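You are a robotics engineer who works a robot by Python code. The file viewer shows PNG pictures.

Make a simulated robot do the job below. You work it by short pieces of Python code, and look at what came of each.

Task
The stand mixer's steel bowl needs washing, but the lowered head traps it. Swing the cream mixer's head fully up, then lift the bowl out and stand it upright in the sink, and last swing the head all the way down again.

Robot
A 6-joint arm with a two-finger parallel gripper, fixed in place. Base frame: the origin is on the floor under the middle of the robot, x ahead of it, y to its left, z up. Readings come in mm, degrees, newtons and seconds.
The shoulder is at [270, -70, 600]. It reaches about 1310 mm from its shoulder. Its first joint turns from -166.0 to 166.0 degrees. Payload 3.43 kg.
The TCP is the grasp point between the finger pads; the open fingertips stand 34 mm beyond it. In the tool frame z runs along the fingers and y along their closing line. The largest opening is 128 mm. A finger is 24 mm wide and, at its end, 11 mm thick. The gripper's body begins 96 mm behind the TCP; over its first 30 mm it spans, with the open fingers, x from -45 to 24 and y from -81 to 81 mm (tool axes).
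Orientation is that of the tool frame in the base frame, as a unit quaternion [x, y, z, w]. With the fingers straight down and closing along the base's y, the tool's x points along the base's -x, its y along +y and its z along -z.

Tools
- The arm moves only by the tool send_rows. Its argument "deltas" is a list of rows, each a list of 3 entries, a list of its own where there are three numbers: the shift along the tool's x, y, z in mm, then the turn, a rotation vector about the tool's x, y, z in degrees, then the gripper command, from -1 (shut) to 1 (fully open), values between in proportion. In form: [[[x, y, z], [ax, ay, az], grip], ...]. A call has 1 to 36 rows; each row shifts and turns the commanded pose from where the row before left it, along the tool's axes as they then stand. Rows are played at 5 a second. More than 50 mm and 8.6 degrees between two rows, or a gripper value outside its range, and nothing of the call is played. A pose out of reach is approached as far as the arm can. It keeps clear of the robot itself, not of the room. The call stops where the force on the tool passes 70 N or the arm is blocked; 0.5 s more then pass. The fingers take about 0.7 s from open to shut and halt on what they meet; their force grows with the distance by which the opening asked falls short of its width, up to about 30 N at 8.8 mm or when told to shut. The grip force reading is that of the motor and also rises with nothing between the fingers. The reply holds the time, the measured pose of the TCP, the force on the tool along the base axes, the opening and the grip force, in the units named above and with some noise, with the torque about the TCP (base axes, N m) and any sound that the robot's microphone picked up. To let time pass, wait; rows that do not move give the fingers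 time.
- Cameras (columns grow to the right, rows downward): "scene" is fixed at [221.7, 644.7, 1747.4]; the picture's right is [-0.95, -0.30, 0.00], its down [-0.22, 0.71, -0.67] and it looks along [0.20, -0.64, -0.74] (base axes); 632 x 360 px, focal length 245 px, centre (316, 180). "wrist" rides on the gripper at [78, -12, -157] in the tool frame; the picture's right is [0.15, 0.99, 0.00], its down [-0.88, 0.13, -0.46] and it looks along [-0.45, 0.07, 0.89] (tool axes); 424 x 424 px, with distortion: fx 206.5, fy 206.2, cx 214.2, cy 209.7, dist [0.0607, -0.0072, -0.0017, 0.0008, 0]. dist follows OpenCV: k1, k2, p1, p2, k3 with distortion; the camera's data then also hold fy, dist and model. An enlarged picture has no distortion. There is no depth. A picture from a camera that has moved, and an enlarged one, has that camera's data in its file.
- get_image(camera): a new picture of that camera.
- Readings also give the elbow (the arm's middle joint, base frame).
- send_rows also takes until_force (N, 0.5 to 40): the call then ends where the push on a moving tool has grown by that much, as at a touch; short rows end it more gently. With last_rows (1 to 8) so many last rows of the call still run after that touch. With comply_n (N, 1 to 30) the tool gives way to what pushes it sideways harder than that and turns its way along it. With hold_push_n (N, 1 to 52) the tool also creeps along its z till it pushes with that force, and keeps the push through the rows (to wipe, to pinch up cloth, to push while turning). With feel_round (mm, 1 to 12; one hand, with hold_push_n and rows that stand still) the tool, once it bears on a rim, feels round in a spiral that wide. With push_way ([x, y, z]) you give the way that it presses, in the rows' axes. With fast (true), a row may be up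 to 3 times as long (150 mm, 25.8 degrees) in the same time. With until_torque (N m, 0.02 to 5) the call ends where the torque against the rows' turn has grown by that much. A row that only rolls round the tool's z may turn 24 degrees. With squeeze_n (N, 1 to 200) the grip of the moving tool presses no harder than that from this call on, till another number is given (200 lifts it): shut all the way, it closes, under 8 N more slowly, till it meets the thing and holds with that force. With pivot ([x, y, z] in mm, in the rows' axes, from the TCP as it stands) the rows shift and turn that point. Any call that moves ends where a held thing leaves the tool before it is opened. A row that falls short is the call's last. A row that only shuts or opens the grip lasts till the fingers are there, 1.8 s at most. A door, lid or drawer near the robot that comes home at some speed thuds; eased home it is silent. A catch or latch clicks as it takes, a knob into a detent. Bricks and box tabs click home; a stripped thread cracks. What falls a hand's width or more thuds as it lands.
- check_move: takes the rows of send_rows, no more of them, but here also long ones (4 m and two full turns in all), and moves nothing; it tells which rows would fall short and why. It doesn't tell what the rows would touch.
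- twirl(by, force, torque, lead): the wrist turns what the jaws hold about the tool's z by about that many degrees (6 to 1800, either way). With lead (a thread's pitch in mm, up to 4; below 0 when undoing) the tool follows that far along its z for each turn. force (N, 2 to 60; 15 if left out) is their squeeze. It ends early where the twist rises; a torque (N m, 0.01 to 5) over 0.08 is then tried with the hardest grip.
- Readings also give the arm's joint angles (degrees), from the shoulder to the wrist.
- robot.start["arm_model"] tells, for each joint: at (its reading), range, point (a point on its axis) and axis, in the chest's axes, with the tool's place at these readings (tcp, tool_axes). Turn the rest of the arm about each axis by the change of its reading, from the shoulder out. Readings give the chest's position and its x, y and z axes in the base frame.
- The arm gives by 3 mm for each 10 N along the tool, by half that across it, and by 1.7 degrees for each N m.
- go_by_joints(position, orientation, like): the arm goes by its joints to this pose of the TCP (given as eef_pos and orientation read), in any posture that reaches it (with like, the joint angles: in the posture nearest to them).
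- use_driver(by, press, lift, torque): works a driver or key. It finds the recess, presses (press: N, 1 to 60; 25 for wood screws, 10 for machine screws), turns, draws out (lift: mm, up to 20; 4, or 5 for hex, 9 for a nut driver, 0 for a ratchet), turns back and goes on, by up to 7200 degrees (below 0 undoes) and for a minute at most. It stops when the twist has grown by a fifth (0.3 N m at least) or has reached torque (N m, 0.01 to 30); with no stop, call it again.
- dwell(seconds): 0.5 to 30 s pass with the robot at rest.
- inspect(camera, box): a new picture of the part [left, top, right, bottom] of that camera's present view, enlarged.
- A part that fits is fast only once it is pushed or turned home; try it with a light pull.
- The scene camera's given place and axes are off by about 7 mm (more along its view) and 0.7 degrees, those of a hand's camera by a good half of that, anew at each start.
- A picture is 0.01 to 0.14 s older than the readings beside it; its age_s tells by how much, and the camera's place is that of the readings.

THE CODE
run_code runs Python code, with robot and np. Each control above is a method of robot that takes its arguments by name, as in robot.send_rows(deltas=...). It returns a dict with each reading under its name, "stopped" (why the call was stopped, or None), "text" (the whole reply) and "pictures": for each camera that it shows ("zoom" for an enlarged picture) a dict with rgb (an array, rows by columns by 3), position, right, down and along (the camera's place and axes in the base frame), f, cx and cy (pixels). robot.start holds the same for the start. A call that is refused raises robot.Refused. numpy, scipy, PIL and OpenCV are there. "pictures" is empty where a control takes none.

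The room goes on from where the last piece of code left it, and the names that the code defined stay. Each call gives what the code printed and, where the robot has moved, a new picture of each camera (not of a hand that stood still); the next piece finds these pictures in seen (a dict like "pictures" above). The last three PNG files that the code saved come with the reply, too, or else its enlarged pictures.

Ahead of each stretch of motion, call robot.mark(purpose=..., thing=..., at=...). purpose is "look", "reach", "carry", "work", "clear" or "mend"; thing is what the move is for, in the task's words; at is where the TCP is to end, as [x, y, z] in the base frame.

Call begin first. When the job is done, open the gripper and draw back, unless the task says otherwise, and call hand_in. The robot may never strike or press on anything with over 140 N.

Request:
begin()

```text
The code runs in /workdir/runs/start0.
t: 0.0
eef_pos: [503.3, 247.2, 927.9]
orientation: [0.0, 1.0, 0.0, 0.0]
wrist_force: [0.0, 0.0, -0.3]
moment: [0.0, 0.0, -0.01]
gripper_width: 127.9
grasp_force: 0.0
joint angles: [-53.9, -14.1, 0.0, 107.8, 0.0, 86.3, 53.9]
elbow: [213.8, -146.5, 1166.9]
chest position: [272.0, 0.1, 598.4]
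chest axes: [[1.0, 0.0, -0.0012], [0.0, 1.0, 0.0004], [0.0012, -0.0004, 1.0]]
at 0 s; pictures: scene, wrist
```

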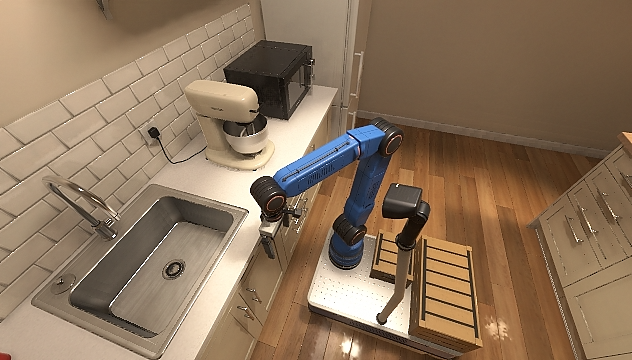

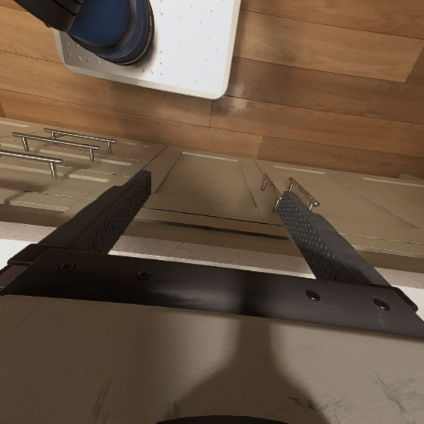

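```python
import json
print({k:v for k,v in robot.start.items() if k not in('pictures',)})
from PIL import Image
def zoom(cam,box,name):
    r=robot.inspect(camera=cam,box=box)
    p=r['pictures']['zoom']
    Image.fromarray(p['rgb']).save(name)
    print(name,p['rgb'].shape,{k:v for k,v in p.items() if k!='rgb'})
    return p
z1=zoom('scene',[170,65,290,185],'z1.png')
z2=zoom('scene',[20,160,270,360],'z2.png')
```

```text
{'stopped': None, 'text': 't: 0.0\neef_pos: [503.3, 247.2, 927.9]\norientation: [0.0, 1.0, 0.0, 0.0]\nwrist_force: [0.0, 0.0, -0.3]\nmoment: [0.0, 0.0, -0.01]\ngripper_width: 127.9\ngrasp_force: 0.0\njoint angles: [-53.9, -14.1, 0.0, 107.8, 0.0, 86.3, 53.9]\nelbow: [213.8, -146.5, 1166.9]\nchest position: [272.0, 0.1, 598.4]\nchest axes: [[1.0, 0.0, -0.0012], [0.0, 1.0, 0.0004], [0.0012, -0.0004, 1.0]]', 't': 0.0, 'eef_pos': [503.3, 247.2, 927.9], 'orientation': [0.0, 1.0, 0.0, 0.0], 'wrist_force': [0.0, 0.0, -0.3], 'moment': [0.0, 0.0, -0.01], 'gripper_width': 127.9, 'grasp_force': 0.0, 'joint angles': [-53.9, -14.1, 0.0, 107.8, 0.0, 86.3, 53.9], 'elbow': [213.8, -146.5, 1166.9], 'chest position': [272.0, 0.1, 598.4], 'chest axes': [[1.0, 0.0, -0.0012], [0.0, 1.0, 0.0004], [0.0012, -0.0004, 1.0]], 'arm_model': {'at': [-53.87, -14.08, 0.0, 107.77, 0.0, 86.3, 53.86], 'range': [[-164.0, 164.0], [-84.0, 118.0], [0.0, 0.0], [2.0, 147.0], [-164.0, 164.0], [-115.0, 115.0], [-172.0, 172.0]], 'point': [[-0.5, -69.8, -163.4], [-0.7, -69.8, 1.6], [-25.6, -103.5, 168.1], [-57.8, -146.9, 567.6], [35.6, -18.8, 602.5], [230.8, 248.4, 581.3], [230.9, 248.4, 511.3]], 'axis': [[0.0012, -0.0004, -1.0], [-0.8077, 0.5897, -0.0012], [0.0, 0.0, 0.0], [-0.8077, 0.5897, -0.0012], [0.5885, 0.806, -0.0639], [-0.8077, 0.5897, -0.0012], [0.0013, -0.0002, -1.0]], 'slides': [False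, False, False, False, False, False, False], 'tcp': [231.1, 248.4, 330.3], 'tool_axes': [[-1.0, -0.0001, -0.0013], [-0.0001, 1.0, -0.0002], [0.0013, -0.0002, -1.0]]}}
z1.png (360, 632, 3) {'position': array([ 221.7,  644.7, 1747.4]), 'right': array([-0.9541, -0.2996,  0.    ]), 'down': array([-0.2216,  0.7056, -0.6731]), 'along': array([ 0.2017, -0.6422, -0.7396]), 'f': 735.9, 'cx': 574.0, 'cy': 345.0, 'age_s': 0.092}
z2.png (360, 632, 3) {'position': array([ 221.7,  644.7, 1747.4]), 'right': array([-0.9541, -0.2996,  0.    ]), 'down': array([-0.2216,  0.7056, -0.6731]), 'along': array([ 0.2017, -0.6422, -0.7396]), 'f': 441.5, 'cx': 568.8, 'cy': 36.0, 'age_s': 0.092}
at 0 s; pictures: z1.png, z2.png
```

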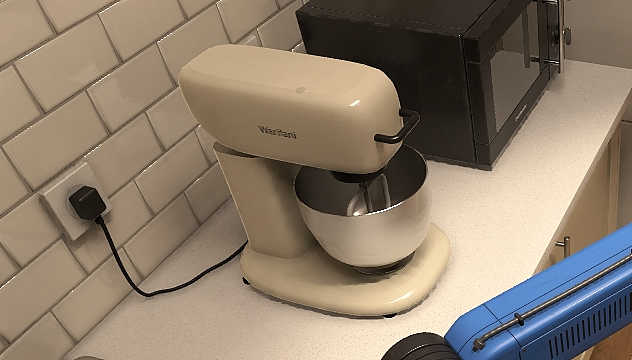

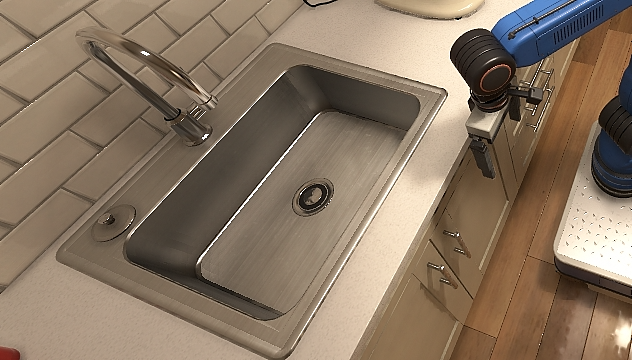

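```python
z3=zoom('scene',[215,95,275,140],'z3.png')
z4=zoom('scene',[205,120,285,175],'z4.png')
z5=zoom('scene',[175,70,245,130],'z5.png')
```

```text
z3.png (360, 632, 3) {'position': array([ 221.7,  644.7, 1747.4]), 'right': array([-0.9541, -0.2996,  0.    ]), 'down': array([-0.2216,  0.7056, -0.6731]), 'along': array([ 0.2017, -0.6422, -0.7396]), 'f': 1962.3, 'cx': 884.0, 'cy': 680.0, 'age_s': 0.092}
z4.png (360, 632, 3) {'position': array([ 221.7,  644.7, 1747.4]), 'right': array([-0.9541, -0.2996,  0.    ]), 'down': array([-0.2216,  0.7056, -0.6731]), 'along': array([ 0.2017, -0.6422, -0.7396]), 'f': 1605.5, 'cx': 780.7, 'cy': 392.7, 'age_s': 0.092}
z5.png (360, 632, 3) {'position': array([ 221.7,  644.7, 1747.4]), 'right': array([-0.9541, -0.2996,  0.    ]), 'down': array([-0.2216,  0.7056, -0.6731]), 'along': array([ 0.2017, -0.6422, -0.7396]), 'f': 1471.7, 'cx': 952.0, 'cy': 660.0, 'age_s': 0.092}
at 0 s; pictures: z3.png, z4.png, z5.png
```

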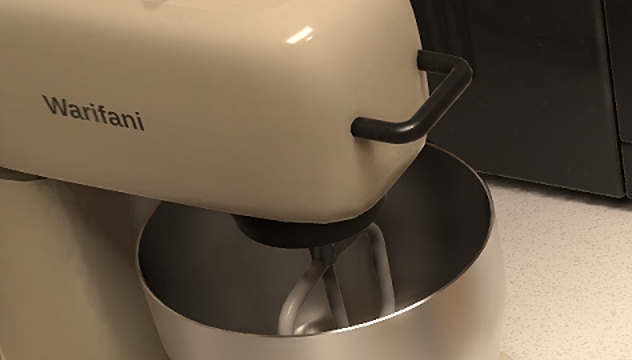

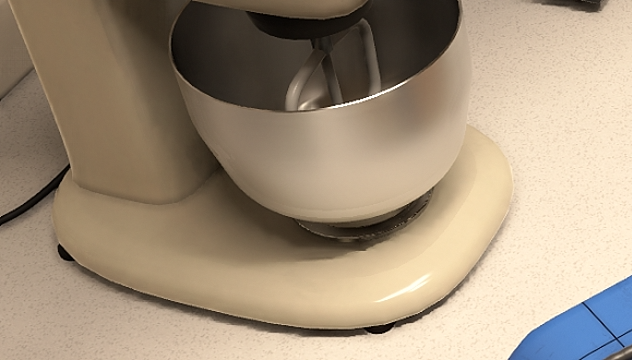

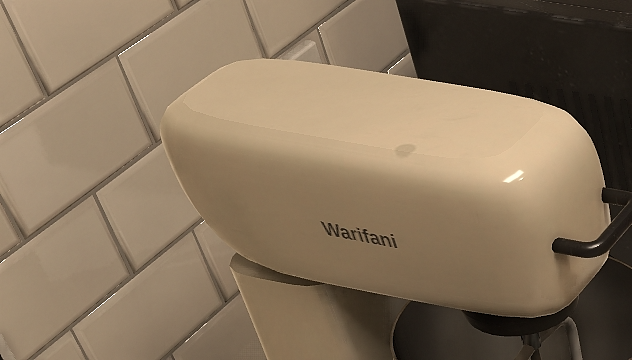

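```python
import cv2
from scipy.spatial.transform import Rotation as Rot
np.set_printoptions(precision=1,suppress=True)
def ray(p,u,v):
    if 'dist' in p and p.get('dist') is not None:
        K=np.array([[p['f'],0,p['cx']],[0,p.get('fy',p['f']),p['cy']],[0,0,1.]])
        x,y=cv2.undistortPoints(np.array([[[u,v]]],float),K,np.array(p['dist'],float))[0,0]
    else:
        x=(u-p['cx'])/p['f'];y=(v-p['cy'])/p['f']
    d=np.array(p['right'])*x+np.array(p['down'])*y+np.array(p['along'])
    return np.array(p['position'],float),d/np.linalg.norm(d)
def onz(p,u,v,z):
    o,d=ray(p,u,v);return o+d*(z-o[2])/d[2]
def proj(p,X):
    X=np.atleast_2d(np.array(X,float))-np.array(p['position'])
    c=np.stack([X@np.array(p['right']),X@np.array(p['down']),X@np.array(p['along'])],1)
    if 'dist' in p and p.get('dist') is not None:
        K=np.array([[p['f'],0,p['cx']],[0,p.get('fy',p['f']),p['cy']],[0,0,1.]])
        return cv2.projectPoints(c,np.zeros(3),np.zeros(3),K,np.array(p['dist'],float))[0][:,0]
    return c[:,:2]/c[:,2:]*p['f']+[p['cx'],p['cy']]
def tri(*obs):
    A=np.zeros((3,3));b=np.zeros(3);rs=[]
    for p,u,v in obs:
        o,d=ray(p,u,v);M=np.eye(3)-np.outer(d,d);A+=M;b+=M@o;rs.append((o,M))
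    X=np.linalg.solve(A,b)
    return X,[round(float(np.linalg.norm(M@(X-o))),1) for o,M in rs]
S0=robot.start['pictures']['scene'];W0=robot.start['pictures']['wrist']
print({k:v for k,v in W0.items() if k!='rgb'})
zw=zoom('wrist',[0,80,212,292],'zw.png')
zw2=zoom('wrist',[212,100,424,312],'zw2.png')
z6=zoom('scene',[210,180,330,340],'z6.png')
```

```text
{'position': array([ 424.8,  237. , 1082.4]), 'right': array([-0.1,  1. ,  0. ]), 'down': array([0.9, 0.1, 0.5]), 'along': array([ 0.4,  0.1, -0.9]), 'f': 206.5, 'cx': 214.2, 'cy': 209.7, 'fy': 206.2, 'dist': array([ 0.1, -0. , -0. ,  0. ,  0. ]), 'model': 'radial', 'age_s': 0.021}
zw.png (424, 424, 3) {'position': array([ 424.8,  237. , 1082.4]), 'right': array([-0.1,  1. ,  0. ]), 'down': array([0.9, 0.1, 0.5]), 'along': array([ 0.4,  0.1, -0.9]), 'f': 419.9, 'cx': 419.0, 'cy': 257.5, 'age_s': 0.021}
zw2.png (424, 424, 3) {'position': array([ 424.8,  237. , 1082.4]), 'right': array([-0.1,  1. ,  0. ]), 'down': array([0.9, 0.1, 0.5]), 'along': array([ 0.4,  0.1, -0.9]), 'f': 418.8, 'cx': 12.0, 'cy': 218.6, 'age_s': 0.021}
z6.png (360, 632, 3) {'position': array([ 221.7,  644.7, 1747.4]), 'right': array([-1. , -0.3,  0. ]), 'down': array([-0.2,  0.7, -0.7]), 'along': array([ 0.2, -0.6, -0.7]), 'f': 551.9, 'cx': 419.5, 'cy': 0.0, 'age_s': 0.092}
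at 0 s; pictures: zw.png, zw2.png, z6.png
```

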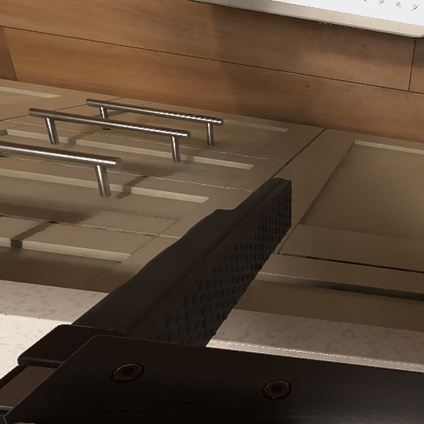

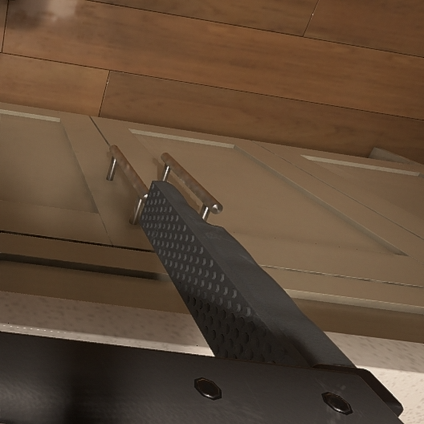

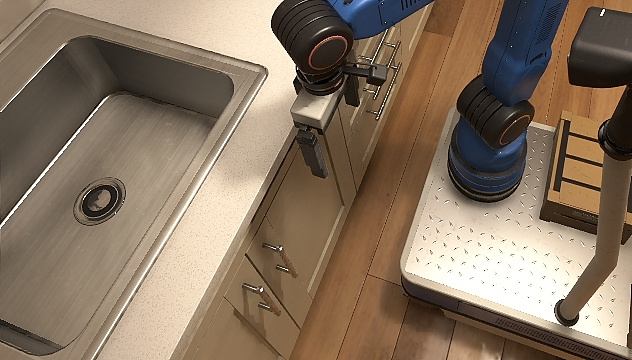

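```python
np.set_printoptions(precision=2,suppress=True)
for z in (820,850,880,900,920):
    print(z,'wrist',onz(zw,220,340,z),onz(zw,420,365,z),onz(zw2,5,324,z),onz(zw2,200,346,z))
    print('   scene',onz(z6,166,358,z),onz(z6,250,214,z),onz(z1,560,235,z),onz(z1,620,115,z))
print(tri((zw2,113,148),(z6,264,246)),tri((zw2,166,156),(z6,244,286)))
z7=zoom('scene',[215,240,275,320],'z7.png')
```

```text
820 wrist [651.1  114.59 820.  ] [653.54 272.41 820.  ] [652.59 265.74 820.  ] [652.58 430.01 820.  ]
   scene [612.93 607.73 820.  ] [600.59 388.34 820.  ] [ 588.86 -432.17  820.  ] [ 592.01 -899.94  820.  ]
850 wrist [625.23 128.58 850.  ] [627.39 268.36 850.  ] [626.55 262.45 850.  ] [626.53 407.95 850.  ]
   scene [600.27 608.93 850.  ] [588.34 396.64 850.  ] [ 576.98 -397.33  850.  ] [ 580.03 -849.97  850.  ]
880 wrist [599.36 142.58 880.  ] [601.24 264.31 880.  ] [600.51 259.17 880.  ] [600.49 385.88 880.  ]
   scene [587.62 610.12 880.  ] [576.08 404.93 880.  ] [ 565.1 -362.5  880. ] [ 568.05 -800.    880.  ]
900 wrist [582.11 151.91 900.  ] [583.8  261.61 900.  ] [583.14 256.98 900.  ] [583.13 371.17 900.  ]
   scene [579.18 610.92 900.  ] [567.91 410.46 900.  ] [ 557.19 -339.27  900.  ] [ 560.07 -766.69  900.  ]
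920 wrist [564.86 161.24 920.  ] [566.37 258.91 920.  ] [565.78 254.79 920.  ] [565.77 356.46 920.  ]
   scene [570.74 611.72 920.  ] [559.74 415.99 920.  ] [ 549.27 -316.05  920.  ] [ 552.08 -733.38  920.  ]
(array([585.72, 379.87, 627.02]), [34.9, 34.9]) (array([592.85, 451.93, 606.75]), [35.9, 35.9])
z7.png (360, 632, 3) {'position': array([ 221.7,  644.7, 1747.4]), 'right': array([-0.95, -0.3 ,  0.  ]), 'down': array([-0.22,  0.71, -0.67]), 'along': array([ 0.2 , -0.64, -0.74]), 'f': 1103.8, 'cx': 635.5, 'cy': -270.0, 'age_s': 0.092}
at 0 s; pictures: z7.png
```

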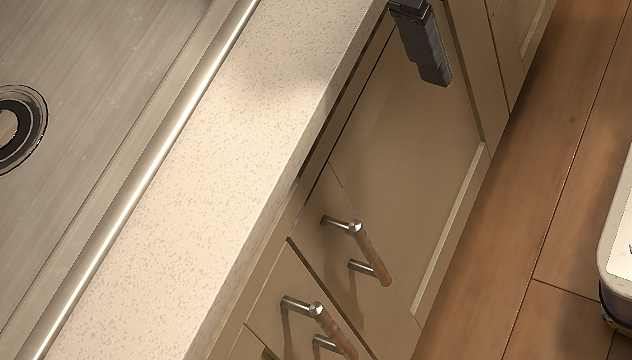

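```python
print(tri((zw2,113,148),(z7,386,282)),tri((zw2,217,208),(z7,317,309)))
for z in (880,900,910,920):
    print(z,onz(z7,369,0,z),onz(z7,178,358,z),onz(z7,275,178,z),onz(z1,531,272,z),onz(z1,630,97,z))
print('mixer feet',onz(z4,65,258,900),onz(z4,380,333,900))
print('sink corners',[onz(z2,u,v,900) for u,v in [(270,42),(448,90),(284,362),(54,257),(295,60),(424,97),(280,325),(117,255)]])
for z in (1100,1150,1200,1250):
    print(z,'handle',onz(z3,408,132,z),onz(z3,464,68,z),onz(z3,357,127,z),onz(z3,421,59,z))
for z in (1050,1080,1100,1120):
    print(z,'rim',onz(z3,136,250,z),onz(z3,495,205,z),onz(z3,300,336,z))
```

```text
(array([569.19, 396.35, 542.06]), [4.0, 4.0]) (array([569.86, 467.08, 704.81]), [3.7, 3.7])
880 [584.15 263.62 880.  ] [585.7  554.62 880.  ] [584.29 423.76 880.  ] [ 581.94 -250.88  880.  ] [ 566.41 -882.47  880.  ]
900 [575.8  272.41 900.  ] [577.31 556.7  900.  ] [575.93 428.86 900.  ] [ 573.63 -230.23  900.  ] [ 558.46 -847.26  900.  ]
910 [571.62 276.8  910.  ] [573.11 557.74 910.  ] [571.75 431.41 910.  ] [ 569.48 -219.9   910.  ] [ 554.49 -829.65  910.  ]
920 [567.44 281.19 920.  ] [568.91 558.78 920.  ] [567.57 433.95 920.  ] [ 565.33 -209.58  920.  ] [ 550.51 -812.05  920.  ]
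mixer feet [1022.56  -59.69  900.  ] [753.05 -59.32 900.  ]
sink corners [array([1177.36,  158.22,  900.  ]), array([670.85, 156.09, 900.  ]), array([669.54, 694.09, 900.  ]), array([1168.87,  692.2 ,  900.  ]), array([1074.73,  188.3 ,  900.  ]), array([714.31, 190.31, 900.  ]), array([710.49, 655.94, 900.  ]), array([1064.88,  656.06,  900.  ])]
1100 handle [ 802.67 -254.97 1100.  ] [ 802.3  -330.83 1100.  ] [ 834.34 -250.72 1100.  ] [ 832.66 -332.46 1100.  ]
1150 handle [ 757.8  -185.48 1150.  ] [ 757.46 -255.49 1150.  ] [ 787.02 -181.57 1150.  ] [ 785.47 -256.99 1150.  ]
1200 handle [ 712.93 -116.   1200.  ] [ 712.62 -180.15 1200.  ] [ 739.71 -112.41 1200.  ] [ 738.29 -181.52 1200.  ]
1250 handle [ 668.06  -46.52 1250.  ] [ 667.78 -104.8  1250.  ] [ 692.39  -43.26 1250.  ] [ 691.1  -106.05 1250.  ]
1050 rim [ 944.83 -159.31 1050.  ] [ 759.24 -266.69 1050.  ] [ 810.15 -114.55 1050.  ]
1080 rim [ 913.72 -124.72 1080.  ] [ 736.11 -227.48 1080.  ] [ 784.84  -81.89 1080.  ]
1100 rim [ 892.99 -101.67 1100.  ] [ 720.7  -201.34 1100.  ] [ 767.96  -60.12 1100.  ]
1120 rim [ 872.25  -78.61 1120.  ] [ 705.28 -175.21 1120.  ] [ 751.09  -38.34 1120.  ]
at 0 s; pictures: none, as the robot has not moved
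```

```python
from scipy.optimize import least_squares
from scipy.spatial.transform import Slerp
AM=robot.start['arm_model'];CP=np.array(robot.start['chest position']);CA=np.array(robot.start['chest axes']).T
def fk(q,pts=False):
    R=np.eye(3);t=np.zeros(3);P=[]
    for i in range(7):
        a=np.array(AM['axis'][i]);p=np.array(AM['point'][i])
        P.append(CP+CA@(R@p+t))
        if np.linalg.norm(a)<.5: continue
        Ri=Rot.from_rotvec(a/np.linalg.norm(a)*np.radians(q[i]-AM['at'][i])).as_matrix()
        t=R@(p-Ri@p)+t;R=R@Ri
    pos=CP+CA@(R@np.array(AM['tcp'])+t);Rt=CA@R@np.array(AM['tool_axes']).T
    return (pos,Rt,P) if pts else (pos,Rt)
def ik(pos,Rt,q0):
    idx=[0,1,3,4,5,6]
    def f(x):
        q=np.zeros(7);q[idx]=x;p,R=fk(q)
        return np.r_[p-pos,300*Rot.from_matrix(R@Rt.T).as_rotvec(),1e-3*(x-np.array(q0)[idx])]
    s=least_squares(f,np.array(q0,float)[idx]);q=np.zeros(7);q[idx]=s.x
    return q,np.linalg.norm(s.fun[:6])
def Rh(pitch,side=1):
    a=np.radians(pitch);z=np.array([np.cos(a),0,-np.sin(a)]);x=np.array([0,side*1.,0]);return np.c_[x,np.cross(z,x),z]
q0=robot.start['joint angles'];print(fk(q0))
P0=np.array(robot.start['eef_pos']);R0=Rot.from_quat(robot.start['orientation']).as_matrix()
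for side in (1,-1):
    q=q0;sl=Slerp([0,1],Rot.from_matrix([R0,Rh(18,side)]))
    for s in np.linspace(0,1,9):
        p=P0+(np.array([620,-160,1225])-P0)*s
        q,e=ik(p,sl(s).as_matrix(),q);print(side,round(s,2),q,round(e,1),fk(q,True)[2][3])
    for p,ph in [([705,-160,1195],18),([770,-160,1330],25),([895,-160,1410],30)]:
        q,e=ik(np.array(p),Rh(ph,side),q);print('   ',q,round(e,1))
print('mast',onz(S0,381,318,400),onz(S0,345,262,400),[onz(S0,405,240,z) for z in (900,1000,1100)])
```

```text
(array([503.19, 248.3 , 928.4 ]), array([[-1.,  0., -0.],
       [ 0.,  1.,  0.],
       [ 0.,  0., -1.]]))
1 0.0 [-53.79 -14.18   0.   107.93  -0.    86.26  53.79] 0.0 [ 214.18 -147.77 1165.84]
1 0.12 [-48.11 -21.24   0.   109.16  -1.37  82.32  57.8 ] 0.0 [ 160.77 -192.94 1149.66]
1 0.25 [-40.86 -27.34   0.   109.68  -1.91  78.1   60.34] 0.0 [ 102.64 -215.6  1128.97]
1 0.38 [-31.08 -32.29   0.   109.67  -0.42  73.33  60.57] 0.0 [  41.91 -207.98 1107.74]
1 0.5 [-17.58 -35.88   0.   109.29   4.99  68.18  57.33] 0.0 [ -13.86 -160.03 1089.98]
1 0.62 [ -0.21 -37.88   0.   108.68  15.77  63.91  50.29] 0.0 [ -44.79  -70.82 1079.22]
1 0.75 [ 17.83 -38.28   0.   107.86  29.5   61.64  42.92] 0.0 [ -32.76   28.12 1077.04]
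1 0.88 [ 31.63 -37.44   0.   106.81  40.96  59.4   40.19] 0.0 [   5.31   94.14 1081.66]
1 1.0 [ 39.4  -35.84   0.   105.41  47.86  54.5   43.06] 0.0 [  40.35  120.01 1090.17]
    [ 24.86 -30.22   0.   106.98  38.73  39.72  50.18] 0.0
    [ 18.42 -16.5    0.    77.66  20.04  56.68  70.66] 0.0
    [12.53  5.02  0.   41.29 11.24 74.58 80.63] 0.0
-1 0.0 [-53.79 -14.18   0.   107.93  -0.    86.26  53.79] 0.0 [ 214.18 -147.77 1165.84]
-1 0.12 [-53.96 -16.92   0.   106.12  -9.84  91.5   44.12] 0.0 [ 198.58 -169.68 1160.58]
-1 0.25 [-53.92 -20.2    0.   105.36 -19.71  94.3   32.92] 0.0 [ 179.72 -195.42 1152.58]
-1 0.38 [-53.12 -24.09   0.   105.48 -29.18  94.29  20.28] 0.0 [ 155.69 -223.8  1140.76]
-1 0.5 [-50.51 -28.52   0.   106.2  -37.28  90.79   6.08] 0.0 [ 122.57 -250.21 1124.24]
-1 0.62 [-43.82 -33.24   0.   107.09 -41.89  82.33 -10.63] 0.0 [  72.   -260.96 1103.23]
-1 0.75 [-27.46 -37.47   0.   107.63 -36.7   66.1  -34.14] 0.0 [  -6.07 -213.85 1081.49]
-1 0.88 [  6.08 -39.09   0.   107.26  -1.16  47.24 -81.78] 0.0 [ -53.01  -35.14 1072.44]
-1 1.0 [  39.37  -35.84    0.    105.4    47.83   54.49 -136.91] 0.0 [  40.26  119.89 1090.17]
    [  24.84  -30.22    0.    106.97   38.7    39.71 -129.78] 0.0
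    [  18.4   -16.49    0.     77.64   20.02   56.68 -109.33] 0.0
    [ 12.52   5.03   0.    41.27  11.23  74.59 -99.36] 0.0
mast [  9.9  253.55 400.  ] [242.41  27.65 400.  ] [array([ 35.52, 102.74, 900.  ]), array([  57.49,  166.7 , 1000.  ]), array([  79.46,  230.65, 1100.  ])]
at 0 s; pictures: none, as the robot has not moved
```

```python
z8=zoom('scene',[330,170,480,345],'z8.png')
for z in (1150,1200,1250,1300): print(z,[onz(S0,u,v,z) for u,v in [(390,184),(421,189),(383,205),(430,207)]])
cur={'p':P0.copy(),'R':R0.copy(),'g':1.0}
def mkrows(poses,start=None):
    p,R=(cur['p'],cur['R']) if start is None else start
    rows=[]
    for (pn,Rn,g) in poses:
        rows.append([list(map(float,R.T@(np.array(pn)-p))),list(map(float,np.degrees(Rot.from_matrix(R.T@Rn).as_rotvec()))),float(g)])
        p,R=np.array(pn,float),Rn
    return rows
def path(way,step=40,astep=7,ease=True,start=None):
    # way: list of (pos,R,grip); smooth curve through them
    from scipy.interpolate import PchipInterpolator
    from scipy.spatial.transform import RotationSpline
    st=(cur['p'],cur['R'],cur['g']) if start is None else start
    W=[st]+list(way);P=np.array([w[0] for w in W],float);Rs=Rot.from_matrix([w[1] for w in W]);G=[w[2] for w in W]
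    d=[max(np.linalg.norm(P[i+1]-P[i])/step,np.degrees((Rs[i].inv()*Rs[i+1]).magnitude())/astep,0.3) for i in range(len(W)-1)]
    T=np.r_[0,np.cumsum(d)];n=int(np.ceil(T[-1]+(1.6 if ease else 0)))
    w=np.ones(n)
    if ease and n>=4: w[0]=w[-1]=.4;w[1]=w[-2]=.8
    ts=np.minimum(np.cumsum(w)/w.sum()*T[-1],T[-1])
    f=PchipInterpolator(T,P);sl=Slerp(T,Rs)
    return [(f(t),sl(t).as_matrix(),float(np.interp(t,T,G))) for t in ts]
def gw(w): return w/64.-1
last=None
def go(poses,**kw):
    global last
    for i in range(0,len(poses),36):
        ch=poses[i:i+36]
        r=robot.send_rows(deltas=mkrows(ch),**kw);last=r
        print(r['text'])
        if r['stopped'] or 'comply_n' in kw or 'hold_push_n' in kw:
            cur.update(p=np.array(r['eef_pos']),R=Rot.from_quat(r['orientation']).as_matrix(),g=ch[-1][2])
            if r['stopped']: print('STOPPED',r['stopped']);break
        else: cur.update(p=np.array(ch[-1][0],float),R=ch[-1][1],g=ch[-1][2])
    return r
pl=path([([635,-115,1225],Rh(18),gw(70))])
print(len(pl));print(robot.check_move(deltas=mkrows(pl))['text'])
q=q0
for p,R,g in pl:
    q,e=ik(p,R,q);print(p,q,fk(q,True)[2][3])
```

```text
z8.png (360, 632, 3) {'position': array([ 221.7,  644.7, 1747.4]), 'right': array([-0.95, -0.3 ,  0.  ]), 'down': array([-0.22,  0.71, -0.67]), 'along': array([ 0.2 , -0.64, -0.74]), 'f': 504.6, 'cx': 132.9, 'cy': 20.6, 'age_s': 0.092}
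1150 [array([ 150.28,   70.78, 1150.  ]), array([  53.78,   62.73, 1150.  ]), array([ 161.47,  162.67, 1150.  ]), array([  26.33,  128.  , 1150.  ])]
1200 [array([ 156.25,  118.82, 1200.  ]), array([  67.84,  111.44, 1200.  ]), array([ 166.51,  203.01, 1200.  ]), array([  42.69,  171.25, 1200.  ])]
1250 [array([ 162.23,  166.85, 1250.  ]), array([  81.89,  160.15, 1250.  ]), array([ 171.55,  243.36, 1250.  ]), array([  59.04,  214.49, 1250.  ])]
1300 [array([ 168.21,  214.88, 1300.  ]), array([  95.94,  208.86, 1300.  ]), array([ 176.59,  283.7 , 1300.  ]), array([  75.39,  257.74, 1300.  ])]
18
every row is in reach
[506.51 238.37 935.15] [-52.83 -15.52   0.   108.15  -0.3   85.47  54.72] [ 204.93 -157.27 1163.43]
[512.94 220.7  949.64] [-50.81 -18.09   0.   108.51  -0.87  83.88  56.49] [ 185.94 -174.44 1157.92]
[520.97 198.61 967.75] [-48.1  -21.14   0.   108.84  -1.53  81.83  58.51] [ 161.41 -192.19 1149.96]
[529.   176.53 985.87] [-45.12 -23.97   0.   109.04  -2.06  79.71  60.31] [ 136.17 -205.43 1141.16]
[ 537.03  154.44 1003.99] [-41.83 -26.58   0.   109.13  -2.38  77.46  61.82] [ 110.39 -213.7  1131.89]
[ 545.06  132.36 1022.1 ] [-38.14 -28.94   0.   109.14  -2.4   75.07  63.01] [  84.33 -216.5  1122.52]
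[ 553.09  110.27 1040.22] [-33.99 -31.05   0.   109.08  -1.99  72.52  63.81] [  58.35 -213.26 1113.4 ]
[ 561.12   88.19 1058.33] [-29.3  -32.9    0.   108.96  -1.02  69.81  64.15] [  33.03 -203.43 1104.86]
[ 569.15   66.1  1076.45] [-24.05 -34.47   0.   108.79   0.65  66.97  63.99] [   9.27 -186.62 1097.21]
[ 577.18   44.01 1094.57] [-18.23 -35.74   0.   108.59   3.12  64.06  63.3 ] [ -11.67 -162.89 1090.71]
[ 585.21   21.93 1112.68] [-11.95 -36.71   0.   108.35   6.42  61.17  62.16] [ -28.27 -133.11 1085.58]
[ 593.24   -0.16 1130.8 ] [ -5.44 -37.38   0.   108.07  10.42  58.39  60.74] [ -39.18  -99.27 1081.97]
[ 601.27  -22.24 1148.91] [  0.98 -37.76   0.   107.76  14.82  55.73  59.39] [ -43.73  -64.31 1079.89]
[ 609.3   -44.33 1167.03] [  6.94 -37.87   0.   107.39  19.18  53.14  58.49] [ -42.36  -31.51 1079.3 ]
[ 617.33  -66.41 1185.15] [ 12.12 -37.73   0.   106.96  23.06  50.48  58.44] [ -36.52   -3.59 1080.06]
[ 625.36  -88.5  1203.26] [ 16.31 -37.38   0.   106.44  26.04  47.58  59.52] [ -28.01   17.88 1082.  ]
[ 631.79 -106.17 1217.75] [ 18.89 -36.95   0.   105.95  27.58  45.01  61.3 ] [ -20.35   30.13 1084.31]
[ 635. -115. 1225.] [ 19.93 -36.69   0.   105.67  28.03  43.64  62.53] [ -16.43   34.67 1085.7 ]
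at 0 s; pictures: scene, wrist, z8.png
```

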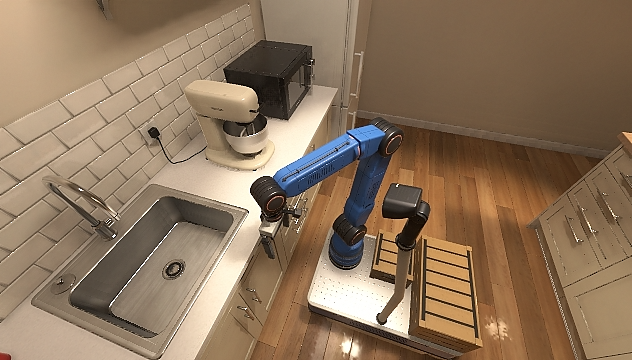

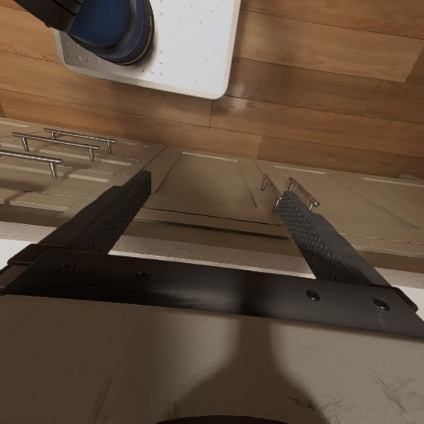

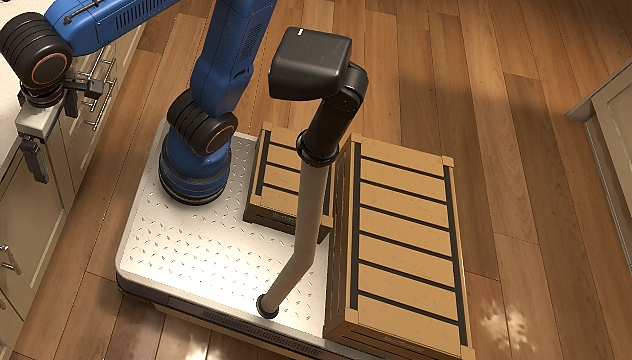

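```python
robot.mark(purpose='reach',thing="mixer head's handle",at=[625,-120,1225])
pl=path([([625,-120,1225],Rh(15),gw(60))])
r=go(pl)
```

```text
t: 5.0
eef_pos: [624.9, -119.8, 1224.6]
orientation: [0.562, 0.562, 0.429, 0.429]
wrist_force: [0.4, -0.2, -0.1]
moment: [-0.02, -0.01, -0.01]
gripper_width: 58.9
grasp_force: 0.0
joint angles: [23.9, -38.1, 0.0, 107.4, 35.1, 42.9, 56.1]
elbow: [-21.0, 58.6, 1078.0]
joints allow a turn about the tool's z of: [110.0, -230.0]
chest position: [271.8, 0.1, 598.5]
chest axes: [[1.0, 0.0, -0.0008], [0.0, 1.0, 0.0004], [0.0008, -0.0004, 1.0]]
at 5 s; pictures: scene, wrist
```

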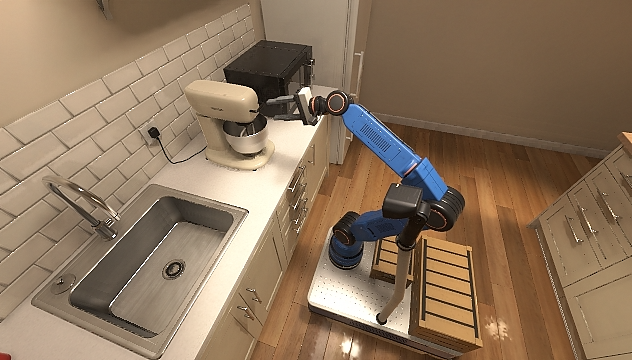

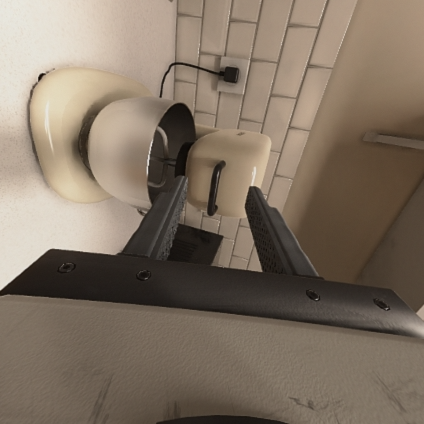

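```python
W1=seen['wrist'];S1=seen['scene']
def zoom2(cam,box,name,k=2):
    p=robot.inspect(camera=cam,box=box)['pictures']['zoom'];p=dict(p)
    im=Image.fromarray(p['rgb']);im=im.resize((im.width*k,im.height*k),Image.BICUBIC);im.save(name)
    p['rgb']=np.array(im);p['f']*=k;p['cx']*=k;p['cy']*=k
    return p
a1=zoom2('wrist',[170,120,280,230],'a1.png')
a2=zoom2('wrist',[20,30,280,290],'a2.png')
a3=zoom2('scene',[235,80,325,135],'a3.png')
```

```text
at 5 s; pictures: a1.png, a2.png, a3.png
```

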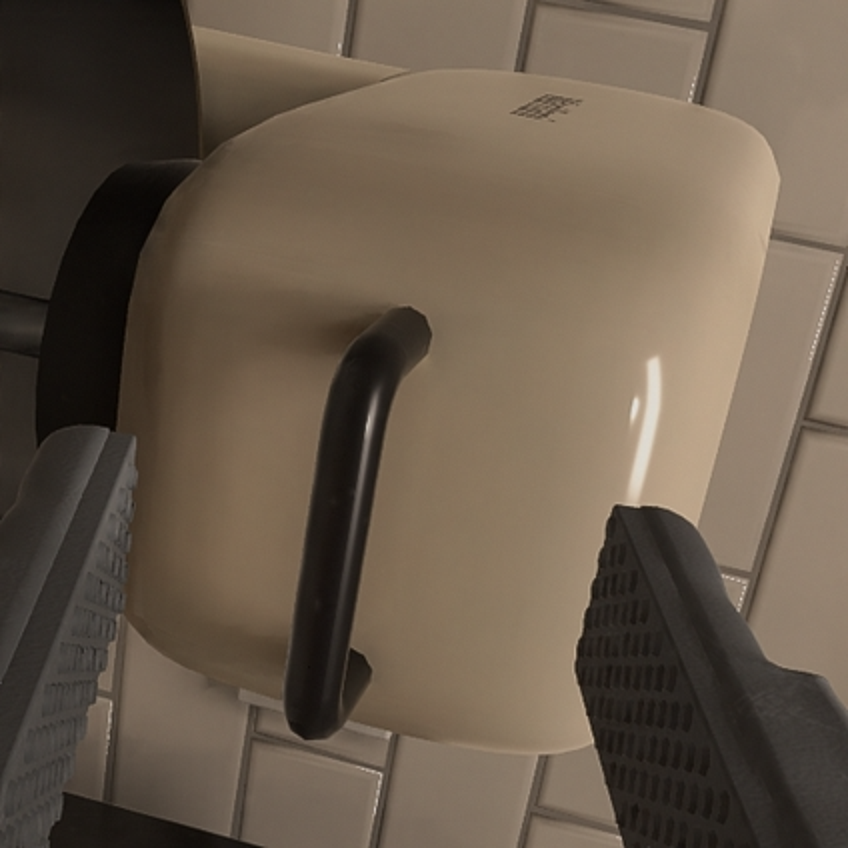

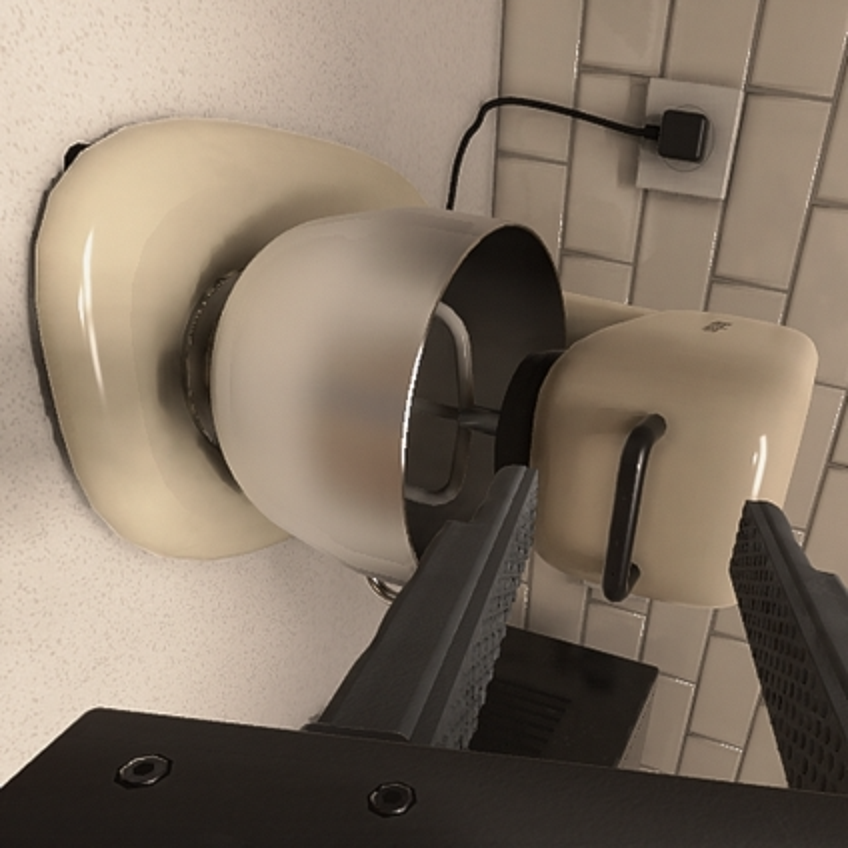

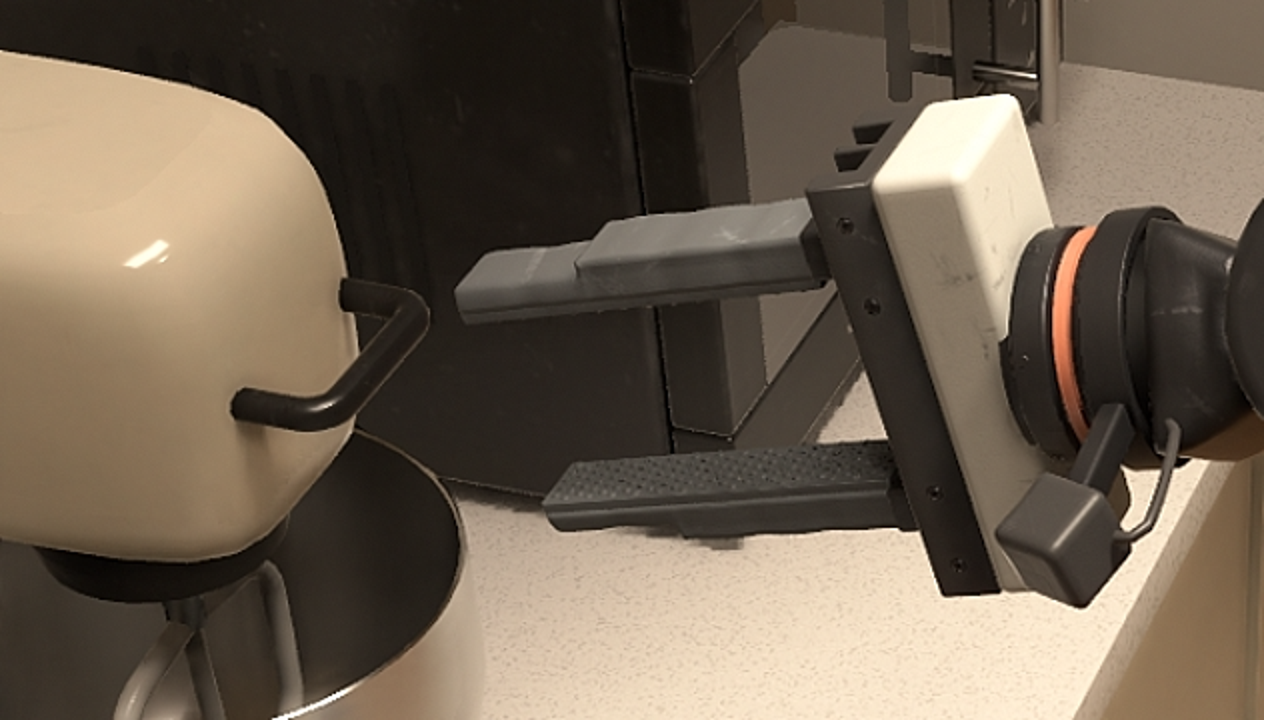

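```python
Pm=np.array(r['eef_pos']);Rm=Rot.from_quat(r['orientation']).as_matrix()
for nm,t in [('low near',[12,-29.5,34]),('low far',[-12,-29.5,34]),('up near',[12,29.5,34]),('up far',[-12,29.5,34]),('up near outer',[12,40.5,34])]:
    X=Pm+Rm@np.array(t);print(nm,X,proj(a1,X),proj(a3,X))
print('tip low near',tri((a1,136,436),(a3,543,505)))
print('tip up near',tri((a1,614,506),(a3,466,323)))
print('root near',tri((a1,408,333),(a3,240,405)))
print('root far',tri((a1,350,670),(a3,345,294)))
print('corner near',tri((a1,362,372),(a3,332,413)))
print('corner far',tri((a1,312,718),(a3,418,304)))
print('foot',tri((a2,70,155),(z4,380,331)))
print('plug',tri((a2,686,135),(z1,86,200)))
print('logo',tri((a1,545,107),(z5,360,236)))
print('shaft',tri((a2,480,420),(a3,185,612)))
```

```text
low near [ 649.92 -107.8  1187.18] [[108.76 431.04]] [[505.64 497.17]]
low far [ 649.92 -131.8  1187.18] [[ 94.04 606.53]] [[537.96 455.28]]
up near [ 665.48 -107.8  1244.09] [[576.18 496.43]] [[430.57 321.83]]
up far [ 665.48 -131.8  1244.09] [[537.97 665.32]] [[465.41 281.06]]
up near outer [ 668.38 -107.8  1254.7 ] [[661.29 508.34]] [[415.89 287.53]]
tip low near (array([ 632.96, -100.33, 1195.09]), [2.2, 2.2])
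tip up near (array([ 650.89, -102.87, 1249.32]), [0.2, 0.2])
root near (array([ 737.09, -109.12, 1204.3 ]), [1.9, 1.9])
root far (array([ 732.7 , -172.5 , 1206.03]), [0.4, 0.4])
corner near (array([ 705.93, -109.45, 1205.37]), [0.3, 0.3])
corner far (array([ 706.53, -170.9 , 1206.72]), [0.7, 0.7])
foot (array([749.44, -50.45, 918.11]), [5.9, 5.9])
plug (array([1145.18,   31.2 , 1111.23]), [2.2, 2.2])
logo (array([ 873.06,  -83.72, 1201.97]), [2.3, 2.3])
shaft (array([ 798.76, -140.06, 1097.88]), [5.4, 5.4])
at 5 s; pictures: none, as the robot has not moved
```

```python
T0=(P0,R0);T1=(Pm,Rm)
def corr(p,x,T=None):
    p=dict(p)
    if T is None: dp=x[0:3];dR=Rot.from_rotvec(np.radians(x[3:6])).as_matrix()
    else: dp=T[1]@x[6:9];dR=Rot.from_rotvec(T[1]@np.radians(x[9:12])).as_matrix()
    p['position']=np.array(p['position'])+dp
    for k in('right','down','along'):p[k]=dR@np.array(p[k])
    return p
def tp(T,t): return T[0]+T[1]@np.array(t,float)
known=[(z7,None,421,80,tp(T0,[-12,75,34])),(z7,None,448,87,tp(T0,[12,75,34])),
 (zw,T0,291,180,tp(T0,[12,-64,34])),(zw,T0,291,228,tp(T0,[-12,-64,34])),(zw2,T0,153,182,tp(T0,[12,64,34])),(zw2,T0,141,224,tp(T0,[-12,64,34])),
 (a1,T1,136,436,tp(T1,[12,-29.5,34])),(a1,T1,614,506,tp(T1,[12,29.5,34])),(a1,T1,577,670,tp(T1,[-12,29.5,34])),
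 (a3,None,543,505,tp(T1,[12,-29.5,34])),(a3,None,573,463,tp(T1,[-12,-29.5,34])),(a3,None,466,323,tp(T1,[12,29.5,34]))]
pairs=[[(a1,T1,408,333),(a3,None,240,405)],[(a1,T1,362,372),(a3,None,332,413)],[(a1,T1,312,718),(a3,None,418,304)],
 [(a2,T1,686,135),(z1,None,86,200)],[(a1,T1,545,107),(z5,None,360,236)],[(a2,T1,74,157),(z4,None,380,327)],
 [(zw2,T0,113,148),(z7,None,386,282)],[(zw2,T0,217,208),(z7,None,317,309)]]
edge=[(zw,T0,220,340),(zw,T0,420,365),(zw2,T0,5,324),(zw2,T0,200,346),(z7,None,369,0),(z7,None,178,358),(z7,None,275,178),(z1,None,630,97),(a3,None,1000,715),(a3,None,1160,500)]
def res(x,show=False):
    o=list(x[0:3]/7)+list(x[3:6]/.6)+list(x[6:9]/4)+list(x[9:12]/.35)
    for p,T,u,v,X in known:
        a,d=ray(corr(p,x,T),u,v);e=np.cross(d,X-a);o+=list(e/1.5)
        if show:print('k',e)
    for pr in pairs:
        rs=[ray(corr(p,x,T),u,v) for p,T,u,v in pr];X,e=tri(*[(corr(p,x,T),u,v) for p,T,u,v in pr])
        for a,d in rs:o+=list(np.cross(d,X-a)/1.5)
        if show:print('p',X,e)
    for p,T,u,v in edge:
        X=onz(corr(p,x,T),u,v,x[12]);o.append((X[0]-x[13]-x[14]*X[1]/1000)/2)
        if show:print('e',X)
    o.append(x[14]/10)
    return np.array(o)
s=least_squares(res,np.r_[np.zeros(12),905,575,0],loss='soft_l1');XC=s.x;print(XC);res(XC,True);
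```

```text
[  6.94  -0.87   0.62   0.04  -0.06   0.26  -1.39  -4.17   1.39   0.12
  -0.07  -0.11 892.93 591.06  -4.93]
k [-0.59 -0.27 -0.1 ]
k [0.49 0.32 0.03]
k [-0.1  -1.    0.23]
k [-0.32 -0.94  0.09]
k [0.02 0.03 0.02]
k [-0.7  -0.86 -0.69]
k [ 0.14 -0.92  1.31]
k [0.12 0.2  1.53]
k [0.24 0.47 0.71]
k [-0.65 -0.68  0.43]
k [-0.77 -0.34 -0.1 ]
k [ 0.92  0.61 -0.11]
p [ 754.57 -115.96 1197.13] [0.7, 0.7]
p [ 723.25 -116.79 1197.9 ] [0.9, 0.9]
p [ 726.29 -183.31 1197.89] [0.7, 0.7]
p [1165.14   29.72 1103.23] [0.4, 0.4]
p [ 890.96  -88.24 1195.64] [0.8, 0.8]
p [760.88 -54.78 910.19] [0.1, 0.1]
p [578.42 395.16 528.66] [0.0, 0.0]
p [578.17 467.34 695.66] [0.1, 0.1]
e [589.15 144.8  892.93]
e [590.47 258.13 892.93]
e [589.81 253.34 892.93]
e [589.36 371.   892.93]
e [588.62 270.36 892.93]
e [588.91 557.25 892.93]
e [588.07 428.22 892.93]
e [ 575.98 -858.25  892.93]
e [ 614.27 -414.24  892.93]
e [ 596.02 -591.19  892.93]
at 5 s; pictures: none, as the robot has not moved
```

```python
robot.mark(purpose='reach',thing="mixer head's handle",at=[675,-148,1210])
r=go(path([([675,-148,1210],Rh(15),gw(36))],step=25))
T2=(np.array(r['eef_pos']),Rot.from_quat(r['orientation']).as_matrix())
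b1=zoom2('wrist',[160,120,270,230],'b1.png')
b2=zoom2('wrist',[0,30,280,310],'b2.png')
b3=zoom2('scene',[225,80,315,135],'b3.png')
```

```text
t: 6.3
eef_pos: [674.8, -146.6, 1210.7]
orientation: [0.562, 0.563, 0.43, 0.428]
wrist_force: [0.0, 0.5, 0.4]
moment: [0.02, 0.01, 0.0]
gripper_width: 35.9
grasp_force: 0.1
joint angles: [25.5, -33.5, 0.0, 107.7, 40.5, 40.0, 49.7]
elbow: [19.5, 51.9, 1102.1]
joints allow a turn about the tool's z of: [120.0, -220.0]
chest position: [271.8, 0.1, 598.4]
chest axes: [[1.0, 0.0, -0.0009], [0.0, 1.0, 0.0004], [0.0009, -0.0004, 1.0]]
at 6 s; pictures: scene, wrist, b1.png, b2.png, b3.png
```

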